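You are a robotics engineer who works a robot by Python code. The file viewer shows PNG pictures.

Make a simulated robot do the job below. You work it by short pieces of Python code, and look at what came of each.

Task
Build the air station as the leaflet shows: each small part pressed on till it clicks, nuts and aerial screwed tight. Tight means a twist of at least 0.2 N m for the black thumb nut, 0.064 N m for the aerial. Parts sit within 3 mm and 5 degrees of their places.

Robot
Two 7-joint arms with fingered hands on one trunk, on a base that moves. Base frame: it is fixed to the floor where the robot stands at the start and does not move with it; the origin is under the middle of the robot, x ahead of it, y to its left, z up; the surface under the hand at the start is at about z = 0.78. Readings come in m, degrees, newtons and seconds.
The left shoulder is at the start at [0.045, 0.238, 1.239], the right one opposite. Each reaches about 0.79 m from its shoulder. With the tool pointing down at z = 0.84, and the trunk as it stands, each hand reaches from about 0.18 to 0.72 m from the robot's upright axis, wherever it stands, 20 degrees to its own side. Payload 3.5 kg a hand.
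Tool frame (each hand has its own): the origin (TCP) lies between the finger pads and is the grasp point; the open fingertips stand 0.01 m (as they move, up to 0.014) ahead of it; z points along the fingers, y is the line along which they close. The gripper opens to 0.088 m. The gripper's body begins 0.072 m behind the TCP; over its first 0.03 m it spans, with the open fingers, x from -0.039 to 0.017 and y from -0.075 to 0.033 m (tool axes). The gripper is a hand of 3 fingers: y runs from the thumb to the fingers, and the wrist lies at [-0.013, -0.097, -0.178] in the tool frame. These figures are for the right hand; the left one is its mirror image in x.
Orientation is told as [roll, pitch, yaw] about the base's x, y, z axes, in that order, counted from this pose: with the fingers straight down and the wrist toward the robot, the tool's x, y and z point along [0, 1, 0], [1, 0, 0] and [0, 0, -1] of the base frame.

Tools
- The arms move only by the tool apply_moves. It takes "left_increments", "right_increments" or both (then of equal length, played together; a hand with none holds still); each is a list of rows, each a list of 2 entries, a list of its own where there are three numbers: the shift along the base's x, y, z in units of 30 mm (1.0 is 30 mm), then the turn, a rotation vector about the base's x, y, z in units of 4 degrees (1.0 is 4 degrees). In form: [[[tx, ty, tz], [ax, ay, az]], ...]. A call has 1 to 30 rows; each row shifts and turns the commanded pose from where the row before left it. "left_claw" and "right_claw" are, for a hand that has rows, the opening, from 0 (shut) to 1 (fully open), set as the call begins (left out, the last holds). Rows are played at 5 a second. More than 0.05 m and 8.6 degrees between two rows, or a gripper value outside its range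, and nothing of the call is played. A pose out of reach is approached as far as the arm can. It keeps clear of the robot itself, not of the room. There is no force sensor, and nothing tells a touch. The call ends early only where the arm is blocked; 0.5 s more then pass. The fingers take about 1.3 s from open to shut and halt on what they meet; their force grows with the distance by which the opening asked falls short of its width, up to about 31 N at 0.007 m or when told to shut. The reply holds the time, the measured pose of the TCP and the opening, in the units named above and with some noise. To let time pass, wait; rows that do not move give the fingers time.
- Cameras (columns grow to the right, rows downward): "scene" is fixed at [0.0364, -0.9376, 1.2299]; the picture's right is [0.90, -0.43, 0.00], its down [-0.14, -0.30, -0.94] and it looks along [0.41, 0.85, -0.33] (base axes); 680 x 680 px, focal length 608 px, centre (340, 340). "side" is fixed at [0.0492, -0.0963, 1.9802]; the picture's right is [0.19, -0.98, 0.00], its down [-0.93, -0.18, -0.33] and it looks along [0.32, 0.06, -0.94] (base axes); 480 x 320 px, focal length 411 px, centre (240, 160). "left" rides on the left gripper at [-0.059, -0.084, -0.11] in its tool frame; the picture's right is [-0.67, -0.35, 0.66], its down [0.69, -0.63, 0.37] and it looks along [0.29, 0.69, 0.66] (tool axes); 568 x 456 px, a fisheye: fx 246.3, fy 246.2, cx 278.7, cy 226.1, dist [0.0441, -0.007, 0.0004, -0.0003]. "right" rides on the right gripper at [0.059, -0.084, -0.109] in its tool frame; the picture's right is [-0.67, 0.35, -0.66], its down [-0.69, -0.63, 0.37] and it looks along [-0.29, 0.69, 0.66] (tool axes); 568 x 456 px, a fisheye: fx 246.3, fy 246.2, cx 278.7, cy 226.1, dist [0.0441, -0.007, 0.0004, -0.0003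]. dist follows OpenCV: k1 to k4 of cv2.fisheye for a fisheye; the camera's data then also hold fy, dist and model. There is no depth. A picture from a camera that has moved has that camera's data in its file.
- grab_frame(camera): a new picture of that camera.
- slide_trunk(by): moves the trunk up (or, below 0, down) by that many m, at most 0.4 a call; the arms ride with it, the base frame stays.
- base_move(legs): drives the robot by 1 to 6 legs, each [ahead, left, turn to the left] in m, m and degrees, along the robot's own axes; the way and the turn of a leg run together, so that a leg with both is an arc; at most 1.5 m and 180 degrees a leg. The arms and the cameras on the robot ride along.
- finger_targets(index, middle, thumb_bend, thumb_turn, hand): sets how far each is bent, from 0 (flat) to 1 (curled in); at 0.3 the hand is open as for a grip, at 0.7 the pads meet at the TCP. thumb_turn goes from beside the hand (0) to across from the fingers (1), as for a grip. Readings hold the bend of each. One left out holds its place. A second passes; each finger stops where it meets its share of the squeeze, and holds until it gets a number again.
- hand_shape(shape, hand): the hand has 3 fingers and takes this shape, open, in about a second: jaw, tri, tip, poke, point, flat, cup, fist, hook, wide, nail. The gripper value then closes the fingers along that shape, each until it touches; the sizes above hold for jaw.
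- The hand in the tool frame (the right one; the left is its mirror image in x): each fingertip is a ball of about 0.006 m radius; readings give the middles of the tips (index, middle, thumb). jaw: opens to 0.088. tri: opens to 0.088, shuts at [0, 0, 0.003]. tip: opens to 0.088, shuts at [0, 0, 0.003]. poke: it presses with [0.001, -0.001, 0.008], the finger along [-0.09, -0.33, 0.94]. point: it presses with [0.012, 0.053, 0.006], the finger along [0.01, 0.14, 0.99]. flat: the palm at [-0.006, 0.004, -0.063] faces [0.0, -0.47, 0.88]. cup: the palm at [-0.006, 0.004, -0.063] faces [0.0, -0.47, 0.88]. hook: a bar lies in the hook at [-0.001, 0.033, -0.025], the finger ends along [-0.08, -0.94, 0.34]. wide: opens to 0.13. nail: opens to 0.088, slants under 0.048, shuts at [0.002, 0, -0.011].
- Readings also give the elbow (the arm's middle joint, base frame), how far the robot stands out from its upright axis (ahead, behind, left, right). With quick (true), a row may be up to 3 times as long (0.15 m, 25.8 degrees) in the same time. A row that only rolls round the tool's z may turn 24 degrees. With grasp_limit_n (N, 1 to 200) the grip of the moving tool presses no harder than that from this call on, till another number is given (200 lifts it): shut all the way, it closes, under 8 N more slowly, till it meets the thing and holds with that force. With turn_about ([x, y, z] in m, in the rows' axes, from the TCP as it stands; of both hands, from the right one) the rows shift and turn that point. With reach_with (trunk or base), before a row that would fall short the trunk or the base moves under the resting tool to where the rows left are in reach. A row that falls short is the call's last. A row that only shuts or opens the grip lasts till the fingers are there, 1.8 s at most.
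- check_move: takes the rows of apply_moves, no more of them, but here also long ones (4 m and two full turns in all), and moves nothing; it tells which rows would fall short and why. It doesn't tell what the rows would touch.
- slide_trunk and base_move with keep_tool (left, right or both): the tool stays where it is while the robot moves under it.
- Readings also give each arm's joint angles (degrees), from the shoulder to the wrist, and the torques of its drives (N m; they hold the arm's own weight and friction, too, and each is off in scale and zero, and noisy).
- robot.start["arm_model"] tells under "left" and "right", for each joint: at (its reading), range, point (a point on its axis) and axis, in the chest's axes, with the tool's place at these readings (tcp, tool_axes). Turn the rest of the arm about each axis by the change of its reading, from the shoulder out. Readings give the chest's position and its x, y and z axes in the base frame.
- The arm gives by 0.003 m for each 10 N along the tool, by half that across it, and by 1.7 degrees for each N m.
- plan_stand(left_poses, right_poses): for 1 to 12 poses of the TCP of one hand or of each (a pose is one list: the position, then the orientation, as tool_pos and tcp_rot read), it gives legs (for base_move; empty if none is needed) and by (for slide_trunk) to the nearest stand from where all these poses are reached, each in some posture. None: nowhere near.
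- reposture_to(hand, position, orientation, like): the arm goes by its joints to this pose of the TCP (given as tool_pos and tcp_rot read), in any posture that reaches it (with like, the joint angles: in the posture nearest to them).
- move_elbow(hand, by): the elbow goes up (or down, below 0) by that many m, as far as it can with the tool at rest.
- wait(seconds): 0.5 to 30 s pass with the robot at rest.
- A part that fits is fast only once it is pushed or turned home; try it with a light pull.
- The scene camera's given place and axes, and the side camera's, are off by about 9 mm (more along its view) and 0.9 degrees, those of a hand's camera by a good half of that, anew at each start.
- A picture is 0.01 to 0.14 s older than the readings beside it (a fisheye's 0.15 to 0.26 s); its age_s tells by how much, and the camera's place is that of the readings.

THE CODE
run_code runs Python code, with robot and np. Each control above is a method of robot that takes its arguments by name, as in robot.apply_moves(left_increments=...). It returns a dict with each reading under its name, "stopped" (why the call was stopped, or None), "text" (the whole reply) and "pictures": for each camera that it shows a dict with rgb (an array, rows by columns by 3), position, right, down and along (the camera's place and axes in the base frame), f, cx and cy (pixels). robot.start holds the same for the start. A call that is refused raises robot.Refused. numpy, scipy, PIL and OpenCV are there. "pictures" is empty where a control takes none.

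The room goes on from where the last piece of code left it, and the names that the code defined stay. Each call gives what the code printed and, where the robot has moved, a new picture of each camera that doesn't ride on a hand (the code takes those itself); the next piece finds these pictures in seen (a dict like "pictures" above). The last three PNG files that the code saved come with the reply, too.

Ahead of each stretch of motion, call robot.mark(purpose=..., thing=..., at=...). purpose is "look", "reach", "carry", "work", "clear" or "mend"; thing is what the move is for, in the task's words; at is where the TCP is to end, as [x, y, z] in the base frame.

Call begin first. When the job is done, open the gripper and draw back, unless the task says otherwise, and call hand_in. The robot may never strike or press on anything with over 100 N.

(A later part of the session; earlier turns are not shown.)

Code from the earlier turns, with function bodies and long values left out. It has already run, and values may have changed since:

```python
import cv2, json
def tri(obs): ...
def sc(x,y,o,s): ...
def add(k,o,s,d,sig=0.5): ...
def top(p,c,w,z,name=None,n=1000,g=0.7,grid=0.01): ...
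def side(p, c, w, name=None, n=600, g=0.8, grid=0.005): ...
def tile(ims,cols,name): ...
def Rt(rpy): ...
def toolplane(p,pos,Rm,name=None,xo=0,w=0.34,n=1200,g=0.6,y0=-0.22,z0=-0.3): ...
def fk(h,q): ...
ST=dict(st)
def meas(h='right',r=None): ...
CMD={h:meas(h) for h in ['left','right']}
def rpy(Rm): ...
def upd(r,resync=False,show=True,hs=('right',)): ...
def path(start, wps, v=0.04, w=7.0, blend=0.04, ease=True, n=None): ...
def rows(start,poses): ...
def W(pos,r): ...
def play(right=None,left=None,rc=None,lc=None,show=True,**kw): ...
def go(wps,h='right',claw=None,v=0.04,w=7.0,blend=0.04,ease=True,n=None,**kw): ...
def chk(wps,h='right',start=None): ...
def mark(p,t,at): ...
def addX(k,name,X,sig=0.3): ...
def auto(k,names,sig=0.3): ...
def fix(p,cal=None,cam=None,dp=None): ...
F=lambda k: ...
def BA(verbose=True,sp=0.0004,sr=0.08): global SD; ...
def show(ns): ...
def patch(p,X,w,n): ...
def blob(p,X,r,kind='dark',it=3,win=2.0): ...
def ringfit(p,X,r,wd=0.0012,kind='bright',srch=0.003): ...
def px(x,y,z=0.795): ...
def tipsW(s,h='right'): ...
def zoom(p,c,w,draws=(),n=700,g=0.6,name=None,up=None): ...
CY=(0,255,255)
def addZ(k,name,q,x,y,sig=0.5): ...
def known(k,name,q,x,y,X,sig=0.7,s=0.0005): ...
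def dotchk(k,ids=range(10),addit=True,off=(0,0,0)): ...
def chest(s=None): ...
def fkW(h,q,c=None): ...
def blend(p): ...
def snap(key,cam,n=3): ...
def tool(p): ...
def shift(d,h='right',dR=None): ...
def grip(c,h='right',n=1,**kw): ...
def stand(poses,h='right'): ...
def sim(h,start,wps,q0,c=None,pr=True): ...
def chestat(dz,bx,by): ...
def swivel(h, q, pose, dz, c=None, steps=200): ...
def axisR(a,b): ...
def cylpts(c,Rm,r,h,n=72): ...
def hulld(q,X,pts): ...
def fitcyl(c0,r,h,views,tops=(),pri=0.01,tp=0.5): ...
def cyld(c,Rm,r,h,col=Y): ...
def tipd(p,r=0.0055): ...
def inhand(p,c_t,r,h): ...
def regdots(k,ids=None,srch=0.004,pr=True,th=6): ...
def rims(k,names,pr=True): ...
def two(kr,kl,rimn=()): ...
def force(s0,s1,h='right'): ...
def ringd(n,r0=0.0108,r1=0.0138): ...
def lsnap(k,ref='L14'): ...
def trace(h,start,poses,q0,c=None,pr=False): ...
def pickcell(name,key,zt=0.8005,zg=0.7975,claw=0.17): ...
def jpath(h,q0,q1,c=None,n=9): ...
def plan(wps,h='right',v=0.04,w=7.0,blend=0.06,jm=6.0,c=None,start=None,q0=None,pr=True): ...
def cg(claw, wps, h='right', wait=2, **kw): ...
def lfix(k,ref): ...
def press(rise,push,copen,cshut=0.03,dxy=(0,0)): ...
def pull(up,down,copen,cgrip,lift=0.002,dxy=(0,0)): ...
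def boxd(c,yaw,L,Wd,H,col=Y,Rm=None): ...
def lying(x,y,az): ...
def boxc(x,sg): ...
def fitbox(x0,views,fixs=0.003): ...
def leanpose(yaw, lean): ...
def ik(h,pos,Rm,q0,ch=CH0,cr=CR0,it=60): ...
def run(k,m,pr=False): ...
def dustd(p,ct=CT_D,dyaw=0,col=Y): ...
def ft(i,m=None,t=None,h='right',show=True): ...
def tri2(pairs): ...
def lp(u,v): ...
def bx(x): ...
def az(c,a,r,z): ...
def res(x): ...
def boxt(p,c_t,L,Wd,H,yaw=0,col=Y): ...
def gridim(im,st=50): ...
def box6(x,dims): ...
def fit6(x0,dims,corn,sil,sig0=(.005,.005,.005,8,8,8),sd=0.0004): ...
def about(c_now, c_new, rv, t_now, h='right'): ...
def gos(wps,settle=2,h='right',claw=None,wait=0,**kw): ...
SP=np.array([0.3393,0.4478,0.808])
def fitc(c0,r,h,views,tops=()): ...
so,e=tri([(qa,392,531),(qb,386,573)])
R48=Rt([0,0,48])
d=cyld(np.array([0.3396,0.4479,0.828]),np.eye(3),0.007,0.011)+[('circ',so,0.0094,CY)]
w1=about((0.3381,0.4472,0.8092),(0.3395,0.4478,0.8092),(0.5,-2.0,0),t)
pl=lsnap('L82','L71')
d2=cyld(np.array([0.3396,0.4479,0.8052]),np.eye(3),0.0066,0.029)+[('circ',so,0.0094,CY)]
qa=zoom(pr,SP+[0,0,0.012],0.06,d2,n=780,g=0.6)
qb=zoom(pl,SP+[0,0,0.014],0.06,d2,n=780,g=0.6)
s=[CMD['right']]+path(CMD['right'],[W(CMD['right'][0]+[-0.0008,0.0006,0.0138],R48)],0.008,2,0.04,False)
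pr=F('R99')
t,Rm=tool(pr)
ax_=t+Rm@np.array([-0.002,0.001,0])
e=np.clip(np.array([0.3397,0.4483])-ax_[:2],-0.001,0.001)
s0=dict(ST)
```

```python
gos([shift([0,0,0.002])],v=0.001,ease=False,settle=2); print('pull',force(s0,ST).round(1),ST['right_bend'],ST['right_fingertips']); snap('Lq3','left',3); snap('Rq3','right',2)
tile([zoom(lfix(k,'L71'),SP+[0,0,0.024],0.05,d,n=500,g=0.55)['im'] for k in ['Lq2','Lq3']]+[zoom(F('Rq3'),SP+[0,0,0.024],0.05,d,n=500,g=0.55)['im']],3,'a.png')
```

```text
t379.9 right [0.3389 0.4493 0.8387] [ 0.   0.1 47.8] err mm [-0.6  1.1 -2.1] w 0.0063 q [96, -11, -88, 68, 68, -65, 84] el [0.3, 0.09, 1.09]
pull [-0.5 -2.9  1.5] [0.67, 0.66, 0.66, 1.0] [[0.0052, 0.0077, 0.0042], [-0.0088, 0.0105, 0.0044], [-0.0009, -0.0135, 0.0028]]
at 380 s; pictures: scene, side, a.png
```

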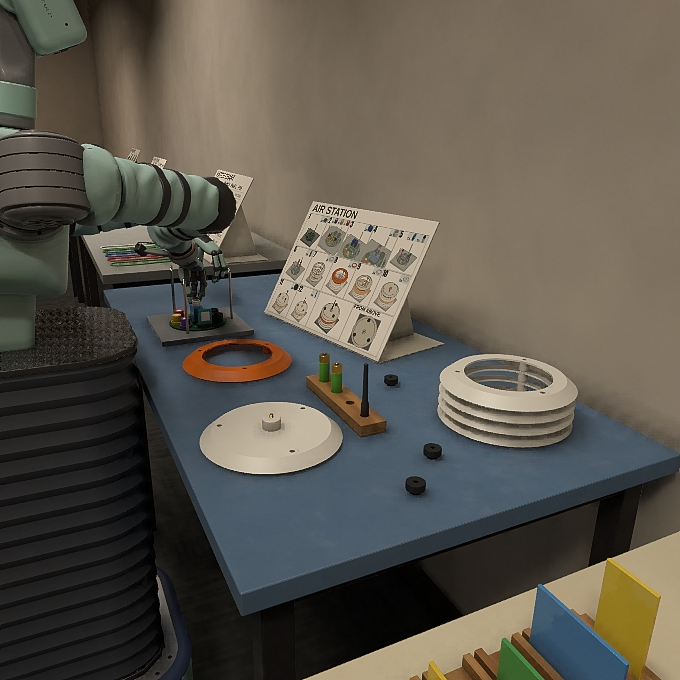

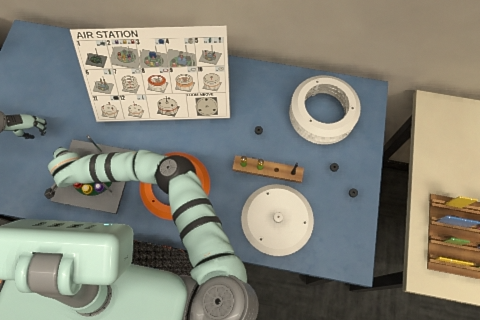

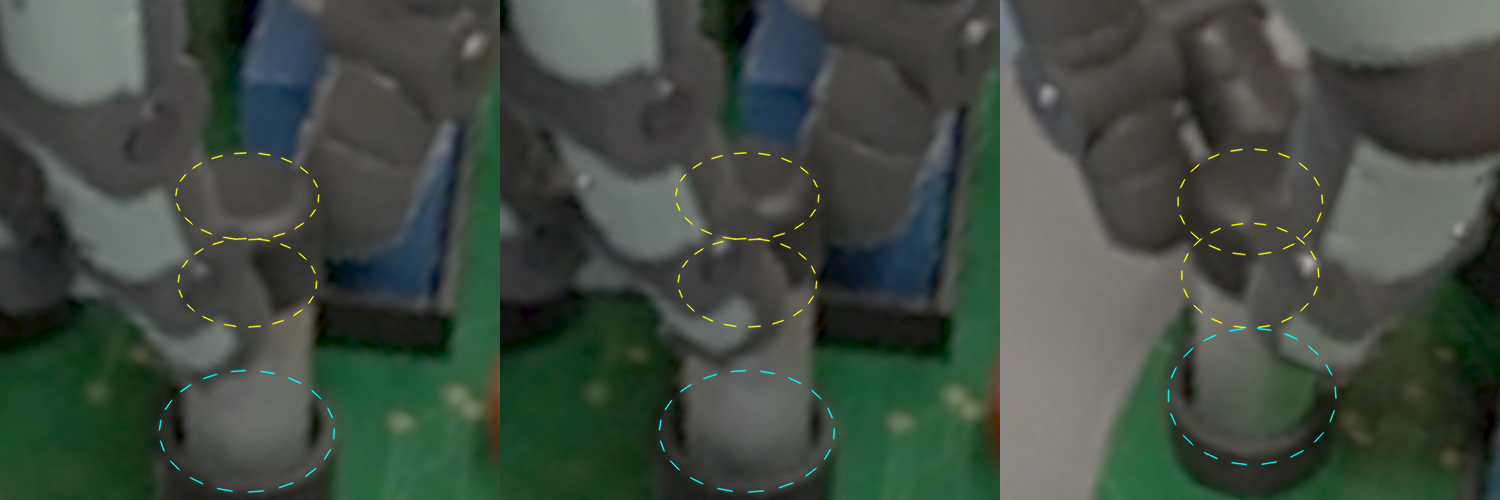

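```python
gos([shift([0,0,-0.003])],v=0.0015,ease=False,settle=2); print(force(s0,ST).round(1),ST['right_bend']); snap('Lq4','left',3)
def prz(k):
    im=zoom(lfix(k,'L71'),SP+[0,0,0.024],0.05,(),n=500,g=0.55)['im']; return im
tile([zoom(lfix(k,'L71'),SP+[0,0,0.024],0.05,d,n=400,g=0.55)['im'] for k in ['Lp0','Lq2','Lq3','Lq4']],4,'a.png')
for k in ['L76','Lp0','Lp1','Lq1','Lq2','Lq3','Lq4']:
    a=prz(k).astype(float).mean(2); c=a[270:345,292:305].mean(1); g_=np.diff(c); j=g_.argmax(); w_=g_[max(j-8,0):j+9].clip(0); 
    r=a[370:400,290:335].mean(0); gx=-np.diff(r); jx=gx.argmax(); wx=gx[max(jx-6,0):jx+7].clip(0)
    print(k,'head edge %.1f'%(270+max(j-8,0)+(w_*np.arange(len(w_))).sum()/w_.sum()),'tube right %.1f'%(290+max(jx-6,0)+(wx*np.arange(len(wx))).sum()/wx.sum()))
```

```text
t380.7 right [0.339  0.4511 0.8363] [ 0.   0.1 47.8] err mm [-0.5  2.9 -1.5] w 0.0063 q [96, -11, -88, 68, 67, -65, 84] el [0.29, 0.09, 1.09]
[-0.8 -1.4  3.5] [0.68, 0.66, 0.66, 1.0]
L76 head edge 292.9 tube right 307.1
Lp0 head edge 294.7 tube right 309.5
Lp1 head edge 305.4 tube right 308.4
Lq1 head edge 305.5 tube right 309.1
Lq2 head edge 305.6 tube right 309.5
Lq3 head edge 285.9 tube right 311.4
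Lq4 head edge 287.1 tube right 305.2
at 381 s; pictures: scene, side, a.png
```

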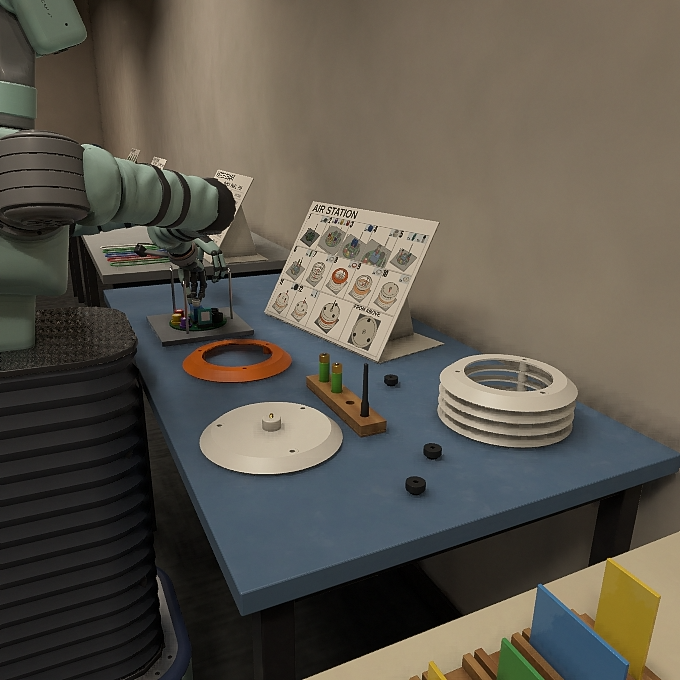

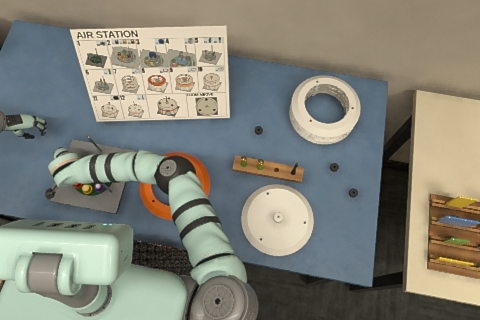

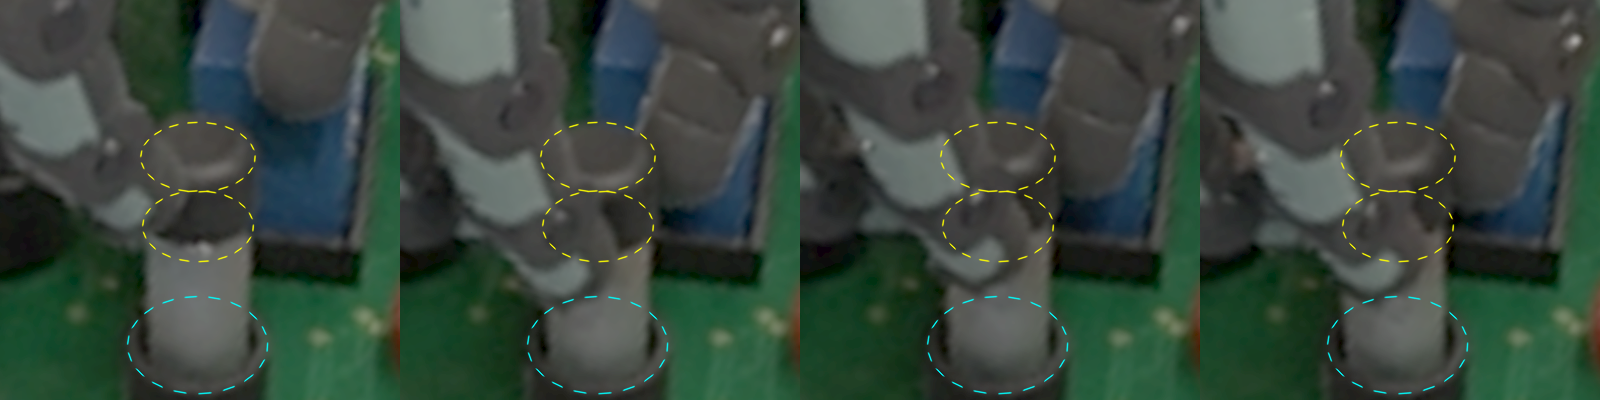

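```python
s=[CMD['right']]+path(CMD['right'],[shift([0,-0.001,0.029])],0.008,7,0.04,True)
play(right=s,rc=0.0,grasp_limit_n=3,show=False)
gos([shift([0,0,-0.0165])],v=0.007,settle=2)
snap('R100','right'); pl=lsnap('L83','L71'); pr=F('R100'); t,Rm=tool(pr); print(t,ST['right_bend'])
d2=cyld(np.array([0.3396,0.4479,0.8115]),np.eye(3),0.0066,0.029)+[('circ',so,0.0094,CY)]
qa=zoom(pr,SP+[0,0,0.016],0.065,d2,n=780,g=0.6); qb=zoom(pl,SP+[0,0,0.018],0.065,d2,n=780,g=0.6)
tile([qa['im'],qb['im']],2,'a.png')
```

```text
t383.9 right [0.3383 0.4481 0.8484] [ 0.   0.1 47.8] err mm [-1.2  0.9 -1.9] w 0.0078 q [97, -10, -87, 70, 68, -67, 84] el [0.3, 0.09, 1.1]
[0.3379 0.4485 0.8489] [0.68, 0.66, 0.65, 1.0]
at 384 s; pictures: scene, side, a.png
```

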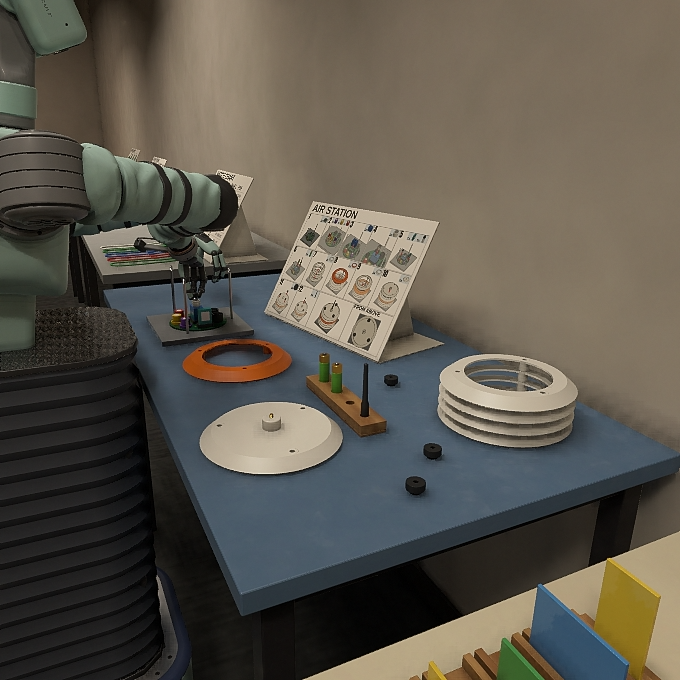

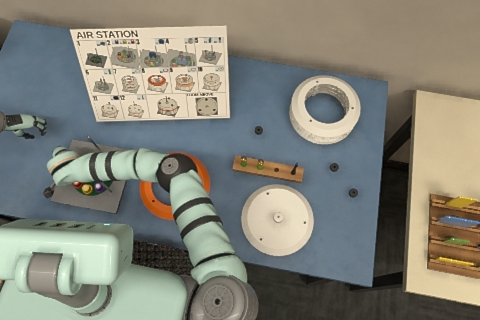

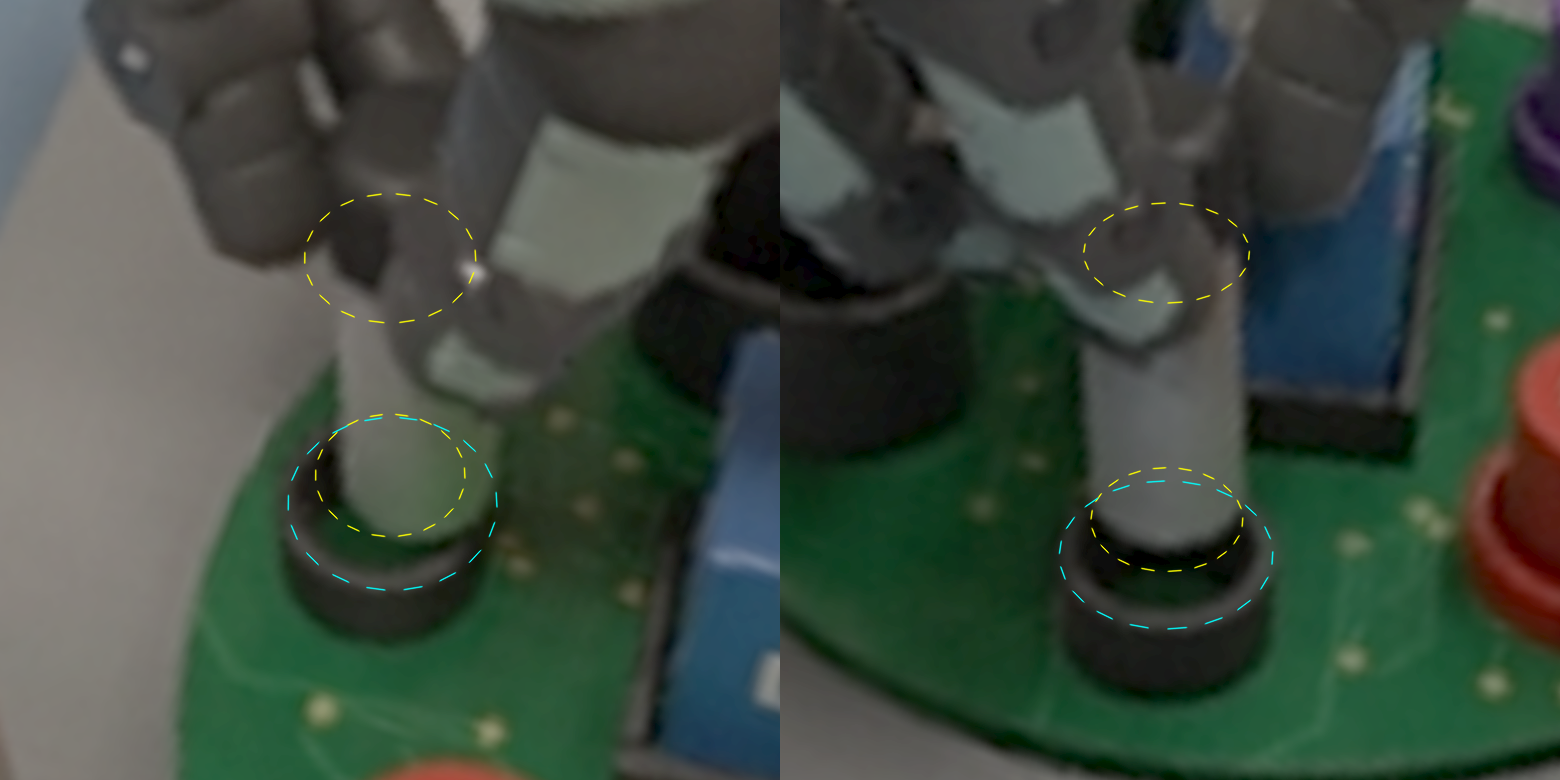

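```python
gos([shift([0.0003,0.0028,-0.0015])],v=0.002,settle=2)
snap('R101','right'); pl=lsnap('L84','L71'); pr=F('R101'); t,Rm=tool(pr); print(t,ST['right_bend'])
d2=cyld(np.array([0.3396,0.4479,0.8102]),np.eye(3),0.0066,0.029)+[('circ',so,0.0094,CY)]
qa=zoom(pr,SP+[0,0,0.012],0.06,d2,n=780,g=0.6); qb=zoom(pl,SP+[0,0,0.014],0.06,d2,n=780,g=0.6)
tile([qa['im'],qb['im']],2,'a.png')
```

```text
t385.4 right [0.3402 0.4504 0.8477] [ 0.   0.1 47.8] err mm [ 0.4  0.4 -1.1] w 0.0058 q [97, -11, -87, 69, 68, -66, 84] el [0.3, 0.09, 1.09]
[0.3402 0.4509 0.8471] [0.68, 0.67, 0.66, 1.0]
at 385 s; pictures: scene, side, a.png
```

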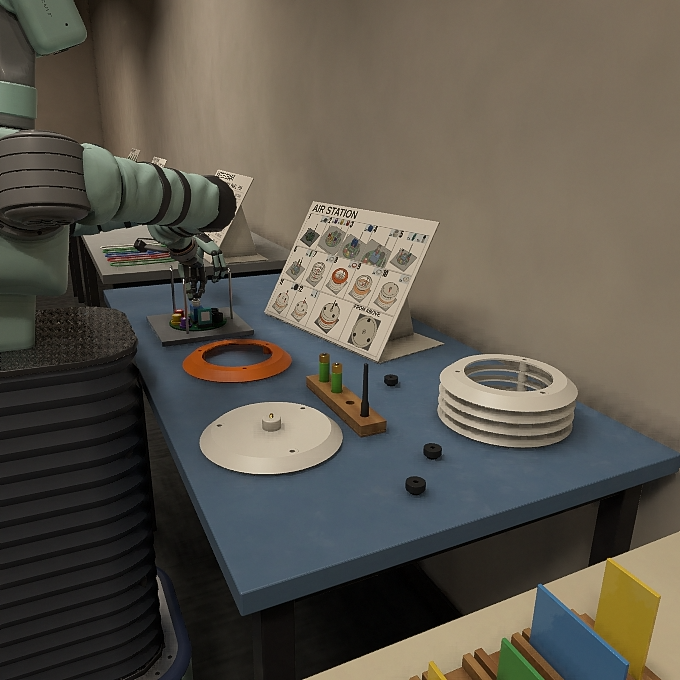

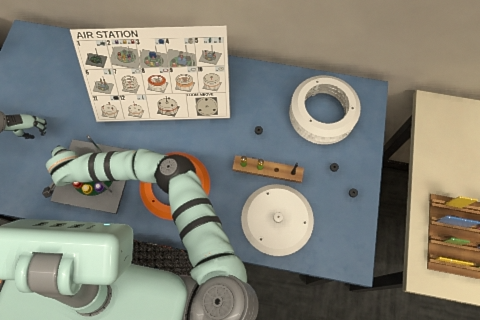

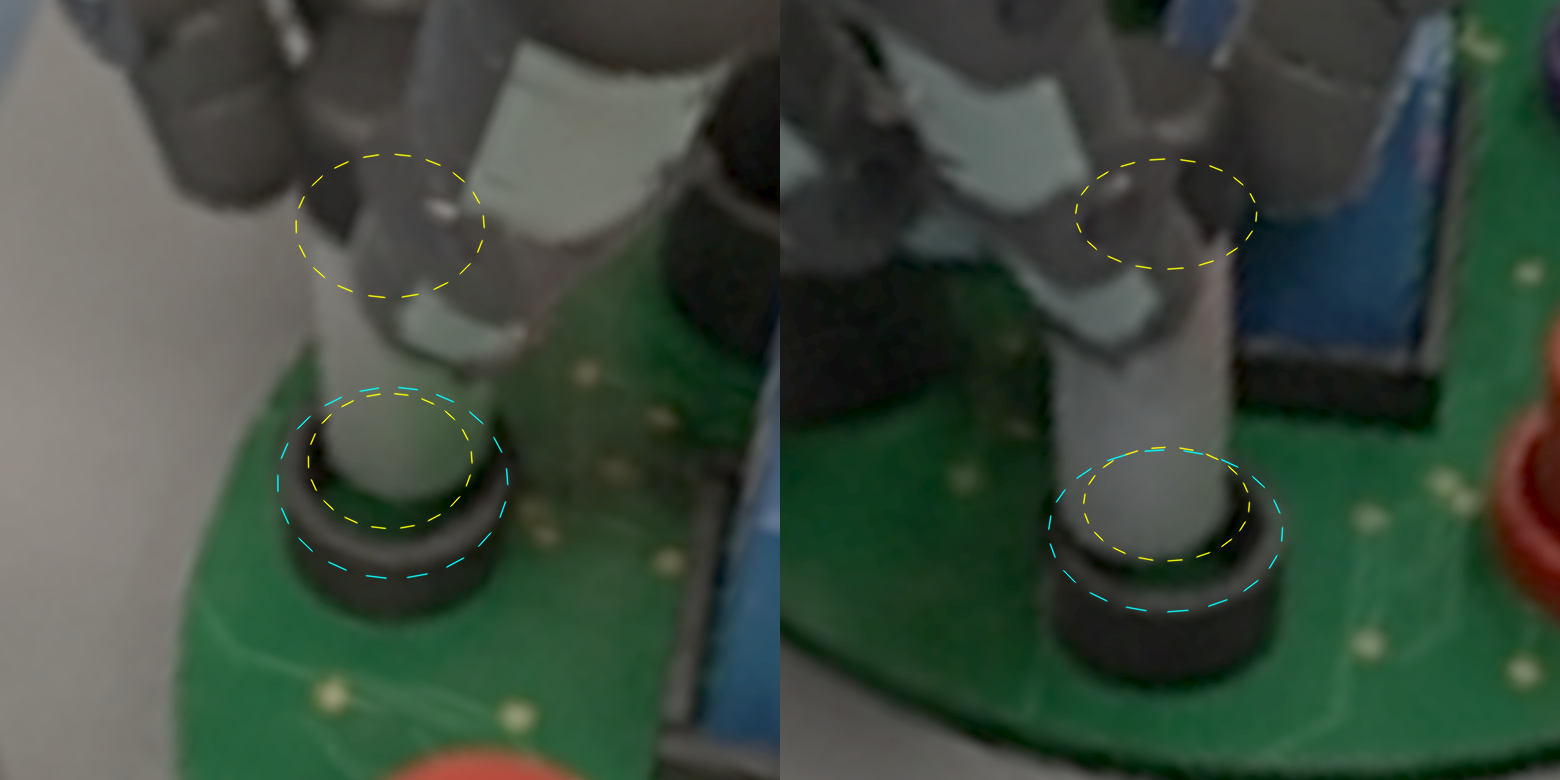

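```python
gos([shift([-0.0009,0.0005,-0.0012])],v=0.001,ease=False,settle=2)
snap('R102','right'); pl=lsnap('L85','L71'); pr=F('R102'); t,Rm=tool(pr); print(t,ST['right_bend'])
d2=cyld(np.array([0.3396,0.4479,0.8092]),np.eye(3),0.0066,0.029)+[('circ',so,0.0094,CY)]
qa=zoom(pr,SP+[0,0,0.012],0.06,d2,n=780,g=0.6); qb=zoom(pl,SP+[0,0,0.014],0.06,d2,n=780,g=0.6)
tile([qa['im'],qb['im']],2,'a.png')
```

```text
t386.2 right [0.3388 0.4516 0.8451] [ 0.   0.1 47.8] err mm [-0.1  1.1 -2.5] w 0.0058 q [97, -11, -87, 69, 68, -66, 84] el [0.3, 0.09, 1.1]
[0.3388 0.4517 0.8455] [0.68, 0.67, 0.66, 1.0]
at 386 s; pictures: scene, side, a.png
```

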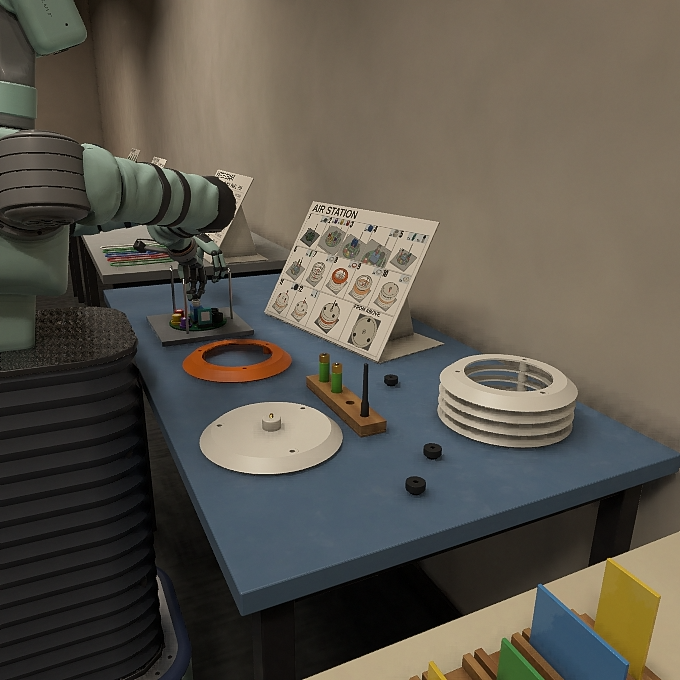

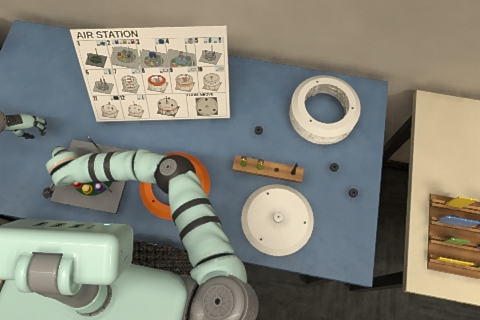

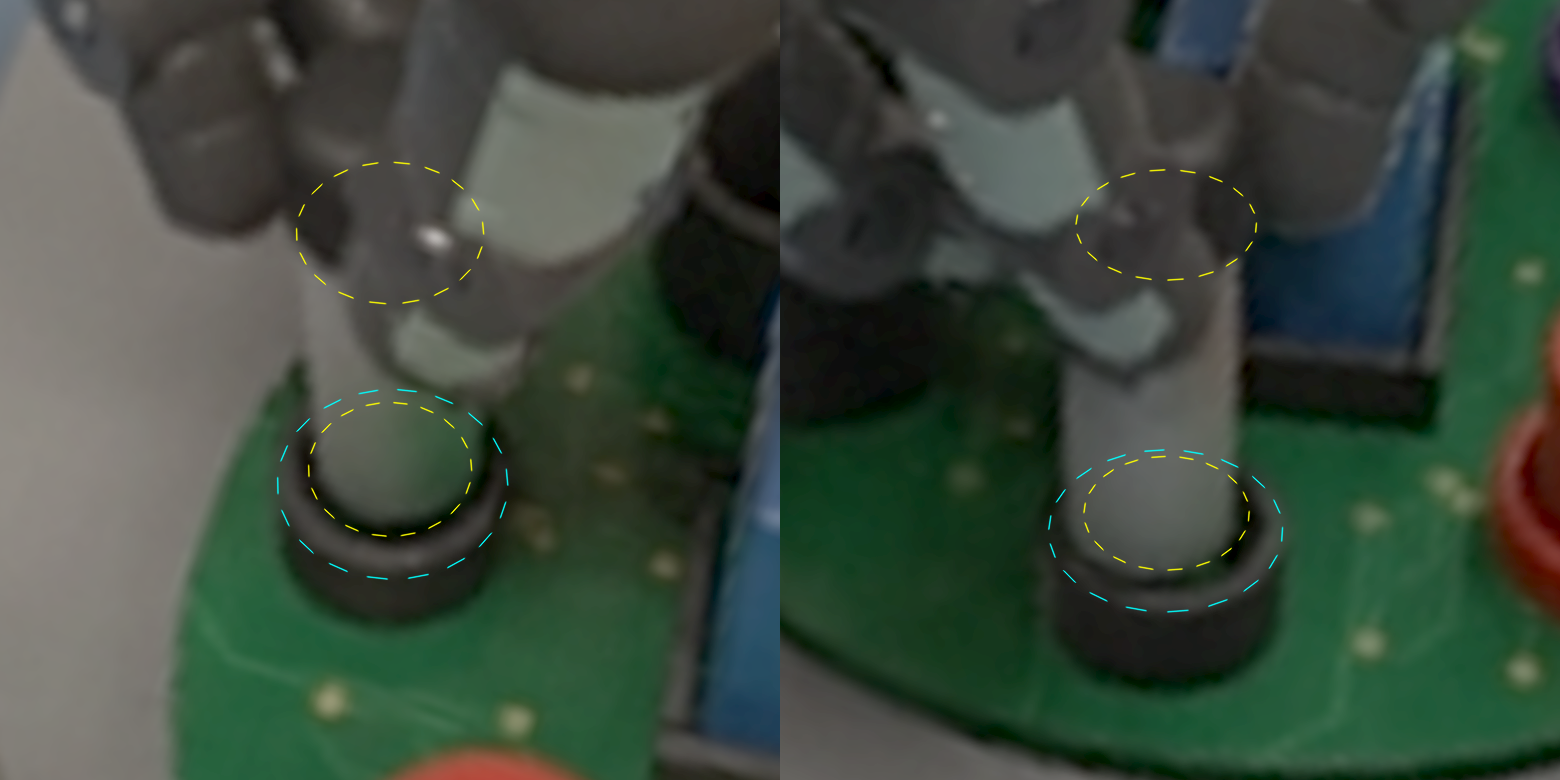

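```python
s0=dict(ST)
gos([shift([-0.001,0.0001,0]),shift([-0.001,0.0001,-0.0045])],v=0.0012,blend=0.0002,ease=False,settle=1); print(force(s0,ST).round(1))
snap('R103','right'); pl=lsnap('L86','L71'); pr=F('R103'); t,Rm=tool(pr); print(t,ST['right_bend'])
d2=cyld(np.array([0.3396,0.4479,0.8045]),np.eye(3),0.0066,0.029)+[('circ',so,0.0094,CY)]
qa=zoom(pr,SP+[0,0,0.012],0.06,d2,n=780,g=0.6); qb=zoom(pl,SP+[0,0,0.014],0.06,d2,n=780,g=0.6)
tile([qa['im'],qb['im']],2,'a.png')
```

```text
t387.7 right [0.338  0.4515 0.8412] [ 0.   0.1 47.8] err mm [ 0.1  0.9 -1.9] w 0.0058 q [97, -11, -88, 69, 68, -65, 85] el [0.3, 0.09, 1.1]
[ 0.4  0.8 -0. ]
[0.337  0.4518 0.8417] [0.68, 0.67, 0.66, 1.0]
at 388 s; pictures: scene, side, a.png
```

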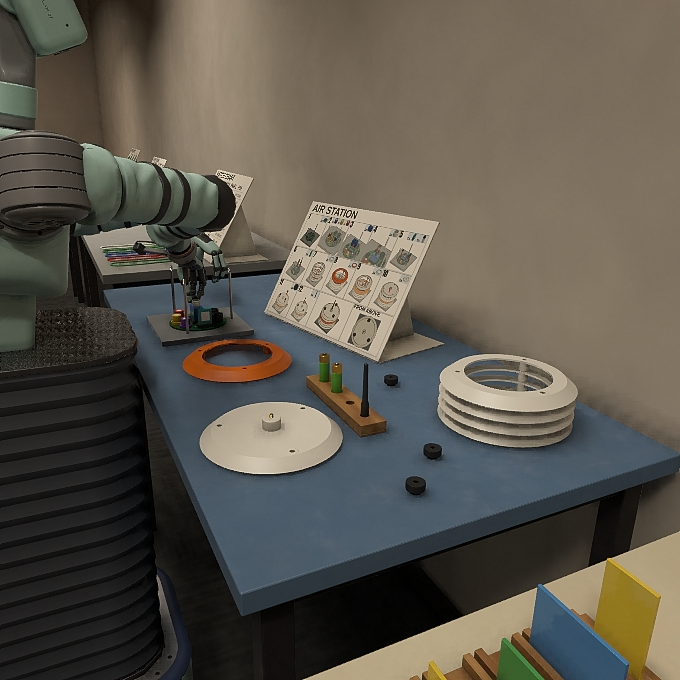

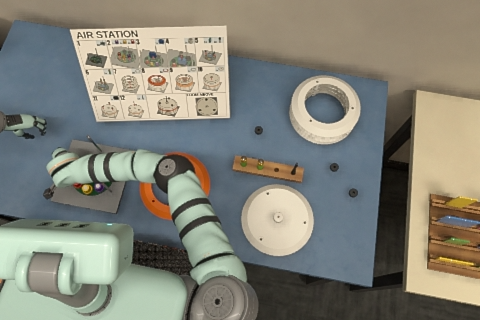

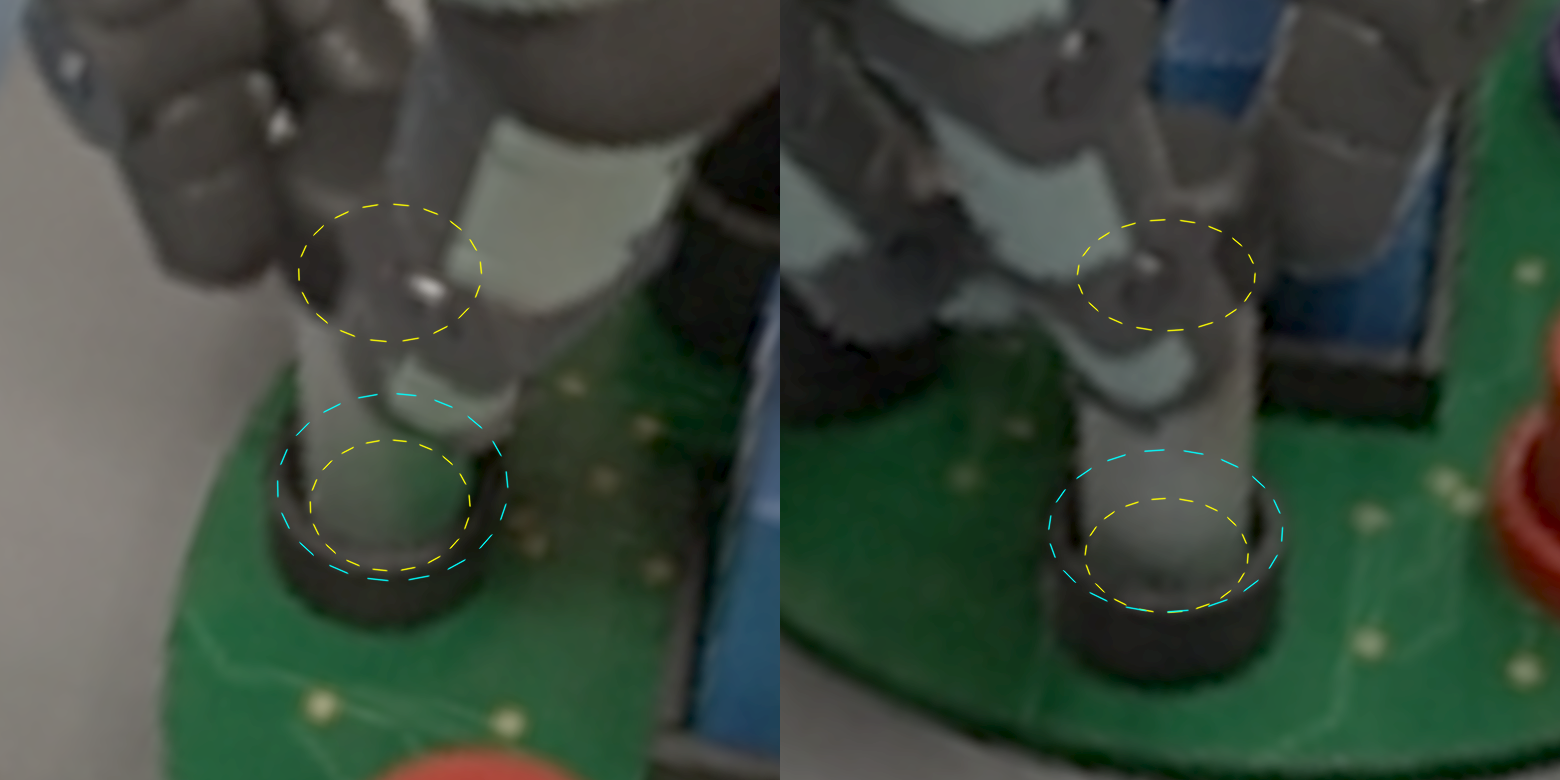

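```python
def pedge(k):
    a=prz(k).astype(float).mean(2); c=a[270:345,292:305].mean(1); g_=np.diff(c); j=g_.argmax(); w_=g_[max(j-8,0):j+9].clip(0)
    r=a[370:400,290:335].mean(0); gx=-np.diff(r); jx=gx.argmax(); wx=gx[max(jx-6,0):jx+7].clip(0)
    return round(270+max(j-8,0)+(w_*np.arange(len(w_))).sum()/w_.sum(),1), round(290+max(jx-6,0)+(wx*np.arange(len(wx))).sum()/wx.sum(),1)
gos([shift([0,0,-0.004])],v=0.003,ease=False,settle=0)
s=[CMD['right']]+path(CMD['right'],[W((0.3390,0.4480,0.8540),R48)],0.008,2,0.04,False); play(right=s+[s[-1]],rc=0.2,grasp_limit_n=200)
s0=dict(ST); snap('Lp0','left',2); snap('R104','right',2); pr=F('R104'); t,Rm=tool(pr); ax_=t+Rm@np.array([-0.002,0.001,0]); print(ax_,pedge('Lp0'))
gos([shift([0,0,-0.0095])],claw=0.02,wait=2,v=0.003,ease=False,settle=1); print('press',force(s0,ST).round(1),ST['right_bend']); snap('La','left',2); print(pedge('La'))
tile([zoom(lfix(k,'L71'),SP+[0,0,0.024],0.05,d,n=500,g=0.55)['im'] for k in ['Lp0','La']],2,'a.png')
```

```text
t388.3 right [0.3357 0.4507 0.8364] [ 0.1  0.1 47.8] err mm [-2.2  0.1 -2.7] w 0.0058 q [97, -11, -88, 68, 68, -65, 85] el [0.29, 0.09, 1.09]
t390.1 right [0.3389 0.4494 0.8524] [ 0.1  0.1 47.8] err mm [-0.1  1.4 -1.6] w 0.0189 q [98, -10, -87, 70, 69, -66, 85] el [0.3, 0.09, 1.11]
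[0.3407 0.4486 0.8521] (np.float64(296.3), np.float64(310.6))
t392.6 right [0.3385 0.4498 0.8475] [ 0.  -0.1 47.9] err mm [-0.5  1.8  3. ] w 0.0007 q [98, -10, -87, 70, 68, -66, 84] el [0.3, 0.09, 1.1]
press [-0.3  2.5 10.1] [0.69, 0.71, 0.7, 1.0]
(np.float64(301.2), np.float64(301.6))
at 393 s; pictures: scene, side, a.png
```

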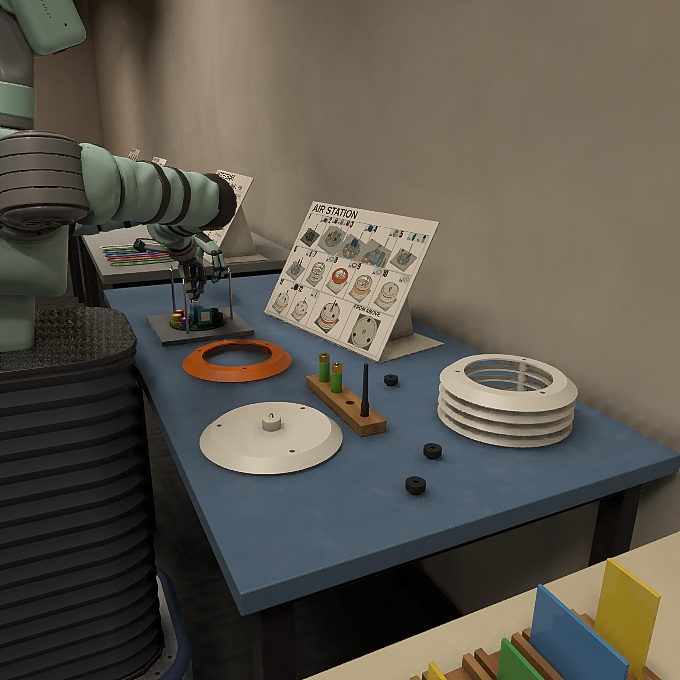

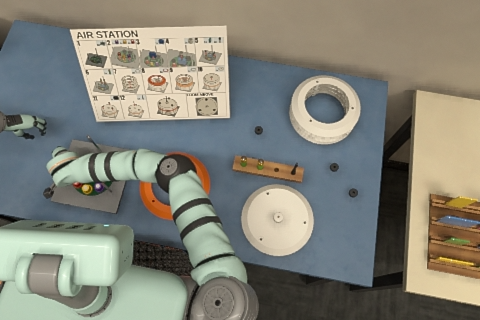

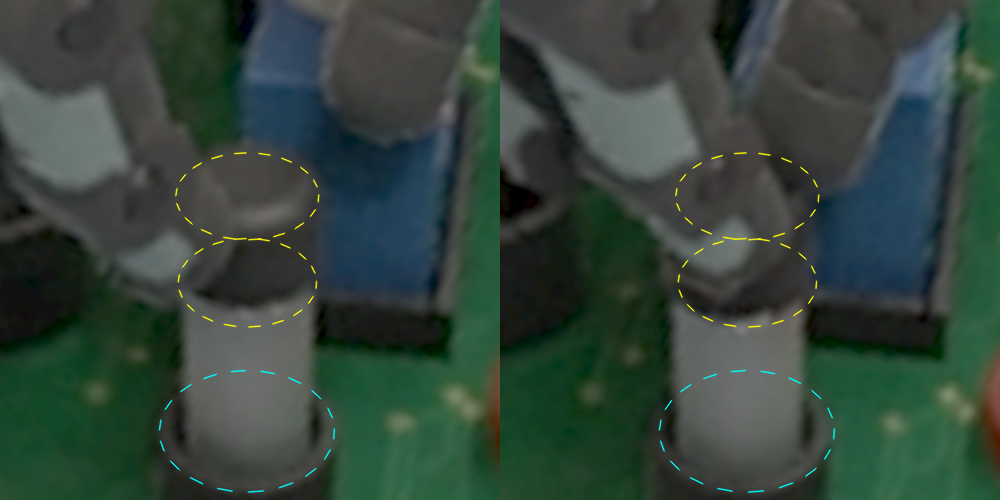

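```python
def pedge2(k):
    a=prz(k).astype(float).mean(2); c=a[285:350,238:258].mean(1); g_=np.diff(c); j=g_.argmax(); w_=g_[max(j-8,0):j+9].clip(0)
    sub=a[395:450,370:425]; w=(sub-np.percentile(sub,80)).clip(0); yy,xx=np.mgrid[395:450,370:425]
    dy=(w*yy).sum()/w.sum(); dx=(w*xx).sum()/w.sum()
    e=285+max(j-8,0)+(w_*np.arange(len(w_))).sum()/w_.sum()
    return 'edge %.1f dot %.1f %.1f rel %.1f'%(e,dx,dy,e-dy+421)
print('Lq1',pedge2('Lq1')); print('Lp0',pedge2('Lp0')); print('La',pedge2('La'))
for k in ['Lb','Lc']:
    gos([shift([-0.0002,-0.0003,-0.0015])],v=0.0015,ease=False,settle=2); snap(k,'left',3); print(force(s0,ST).round(1),pedge2(k))
tile([zoom(lfix(k,'L71'),SP+[0,0,0.024],0.05,d,n=500,g=0.55)['im'] for k in ['La','Lb','Lc']],3,'a.png')
```

```text
Lq1 edge 315.0 dot 400.8 422.9 rel 313.1
Lp0 edge 307.5 dot 400.9 422.9 rel 305.6
La edge 317.0 dot 394.1 424.5 rel 313.5
t393.9 right [0.3374 0.4483 0.8476] [-0.1 -0.2 47.8] err mm [-1.4  0.6  4.6] w 0.0039 q [98, -10, -87, 70, 68, -66, 84] el [0.3, 0.09, 1.1]
[-0.9  1.  14.1] edge 322.8 dot 393.3 427.5 rel 316.4
t395.2 right [0.3372 0.448  0.8476] [-0.2 -0.3 47.8] err mm [-1.4  0.6  6.1] w 0.0028 q [98, -10, -87, 69, 68, -66, 84] el [0.3, 0.09, 1.1]
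[-1.1 -2.3 18.6] edge 323.5 dot 391.5 430.4 rel 314.1
at 395 s; pictures: scene, side, a.png
```

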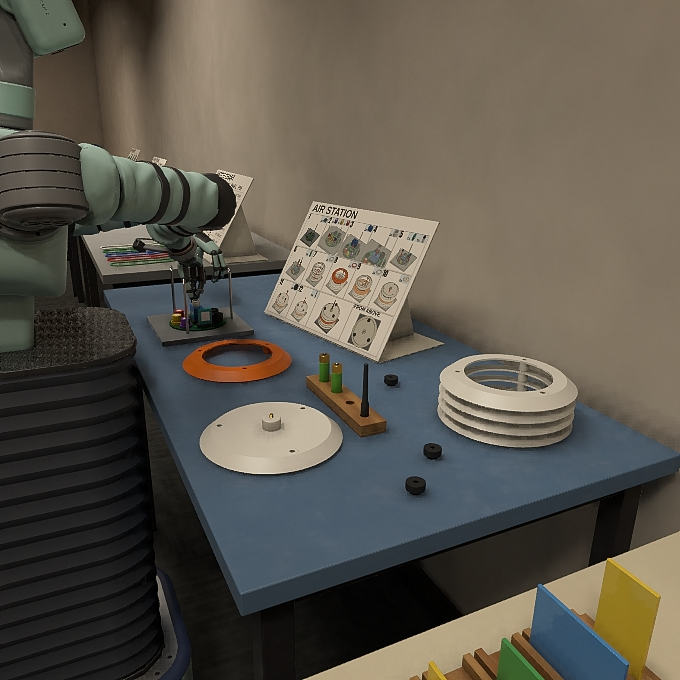

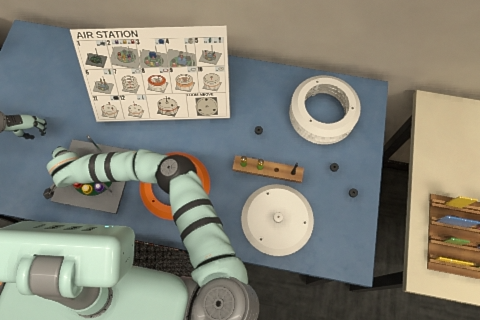

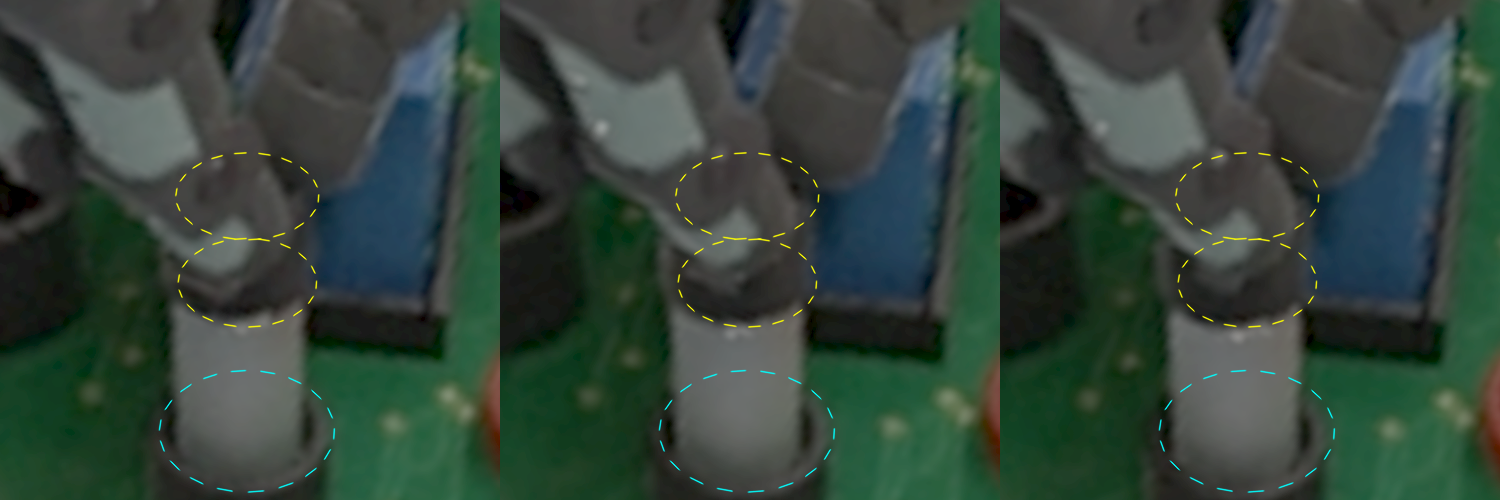

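```python
go([shift([0,0,0.012])],v=0.006,ease=False,show=False)
gos([shift([0.0006,0.0004,-0.0135])],claw=0.19,wait=2,v=0.008,ease=False,settle=1); s0=dict(ST); snap('Lq1','left',4); print(pedge('Lq1'),pedge2('Lq1'))
grip(0.0,n=3,grasp_limit_n=1.0,show=False); snap('Lq2','left',4); print('grip',force(s0,ST).round(1),ST['right_bend'],ST['right_fingertips'],pedge('Lq2'))
tile([zoom(lfix(k,'L71'),SP+[0,0,0.024],0.05,d,n=500,g=0.55)['im'] for k in ['Lq1','Lq2']],2,'a.png')
```

```text
t397.9 right [0.3385 0.4489 0.8378] [-0.1  0.1 47.8] err mm [-0.7  1.1 -2.2] w 0.0173 q [96, -11, -88, 69, 67, -65, 84] el [0.3, 0.09, 1.09]
(np.float64(305.6), np.float64(309.1)) edge 315.4 dot 400.8 423.0 rel 313.5
grip [ 0.  -1.7  0.2] [0.65, 0.67, 0.67, 1.0] [[0.0066, 0.0098, 0.004], [-0.0104, 0.0096, 0.0032], [0.0001, -0.0119, 0.0026]] (np.float64(305.4), np.float64(307.3))
at 399 s; pictures: scene, side, a.png
```

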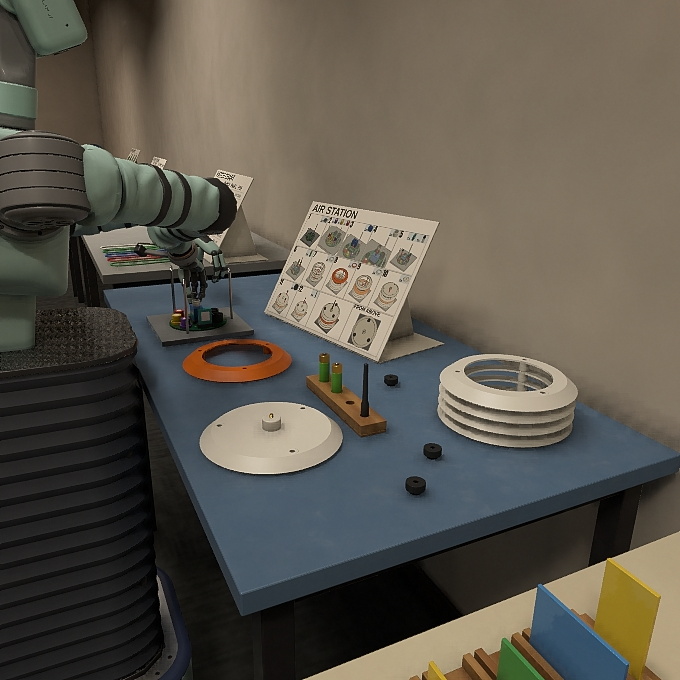

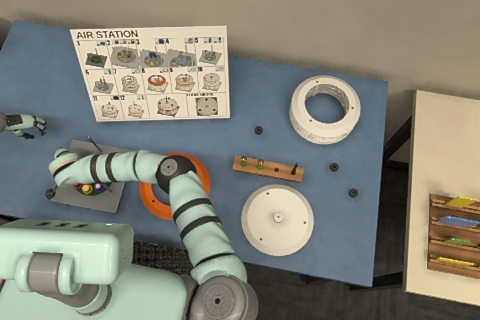

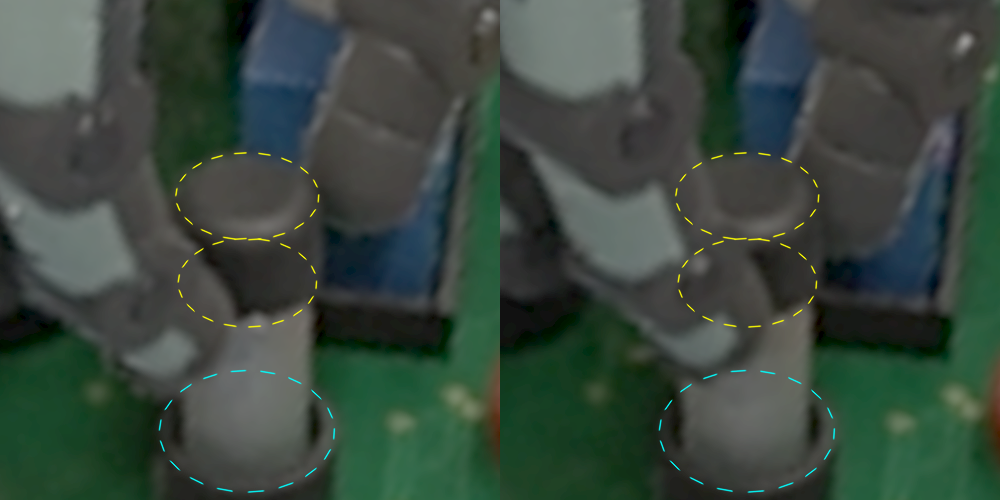

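```python
def track(k0,k1,box):
    a=prz(k0).astype(np.float32).mean(2); b=prz(k1).astype(np.float32).mean(2); x0,y0,x1,y1=box; m=25
    c=cv2.matchTemplate(b[max(y0-m,0):y1+m,max(x0-m,0):x1+m],a[y0:y1,x0:x1],cv2.TM_CCOEFF_NORMED); i,j=np.unravel_index(c.argmax(),c.shape)
    return int(j-(x0-max(x0-m,0))),int(i-(y0-max(y0-m,0))),round(float(c.max()),2)
gos([shift([0,0,0.0005])],v=0.001,ease=False,settle=2); snap('Lq3','left',4)
print(force(s0,ST).round(1),pedge('Lq3'),'finger',track('Lq2','Lq3',(40,30,190,270)),'thumb',track('Lq2','Lq3',(330,30,470,200)))
```

```text
t399.7 right [0.3385 0.4489 0.8378] [-0.1  0.1 47.8] err mm [-0.7  1.1 -2.7] w 0.0058 q [96, -11, -88, 69, 67, -65, 84] el [0.3, 0.09, 1.09]
[-0.5 -1.6  0.4] (np.float64(305.0), np.float64(308.5)) finger (1, 0, 0.99) thumb (0, -1, 0.97)
at 400 s; pictures: scene, side
```

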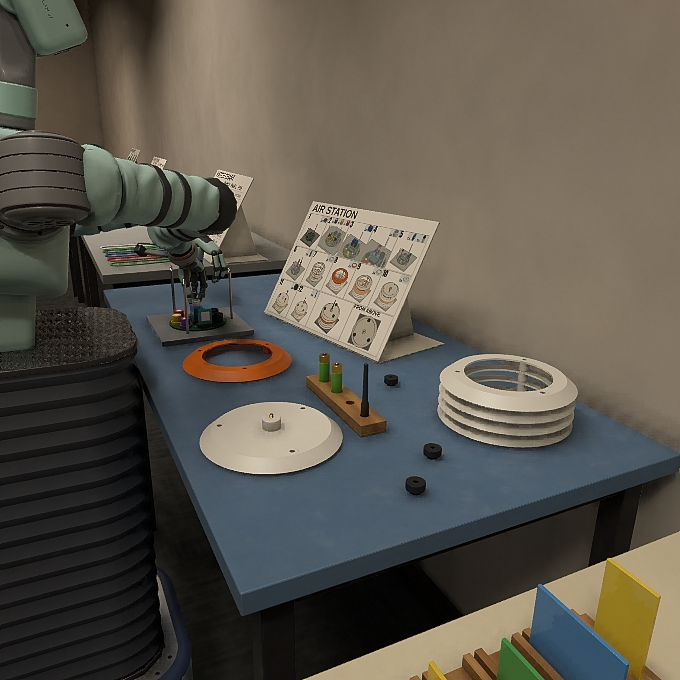

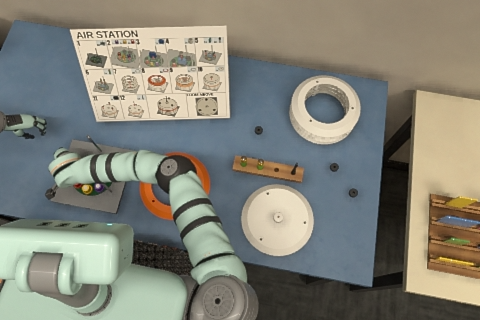

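```python
mark('clear','probe',CMD['right'][0]+[0,0,0.04])
s=[CMD['right']]*3+path(CMD['right'],[shift([0,0,0.036])],0.012,7,0.04,True)
play(right=s,rc=0.2,grasp_limit_n=200); snap('Lq4','left',4); print(pedge('Lq4'),pedge2('Lq4'))
pl=lfix('Lq4','L71'); zoom(pl,np.array([0.345,0.41,0.82]),0.13,n=900,g=0.55,name='a.png');
```

```text
t402.6 right [0.3395 0.4482 0.8755] [-0.1  0.1 47.8] err mm [ 0.3  0.4 -1. ] w 0.0183 q [103, -8, -88, 72, 74, -65, 86] el [0.3, 0.09, 1.13]
(np.float64(302.9), np.float64(307.0)) edge 315.2 dot 399.7 421.9 rel 314.3
at 403 s; pictures: scene, side, a.png
```

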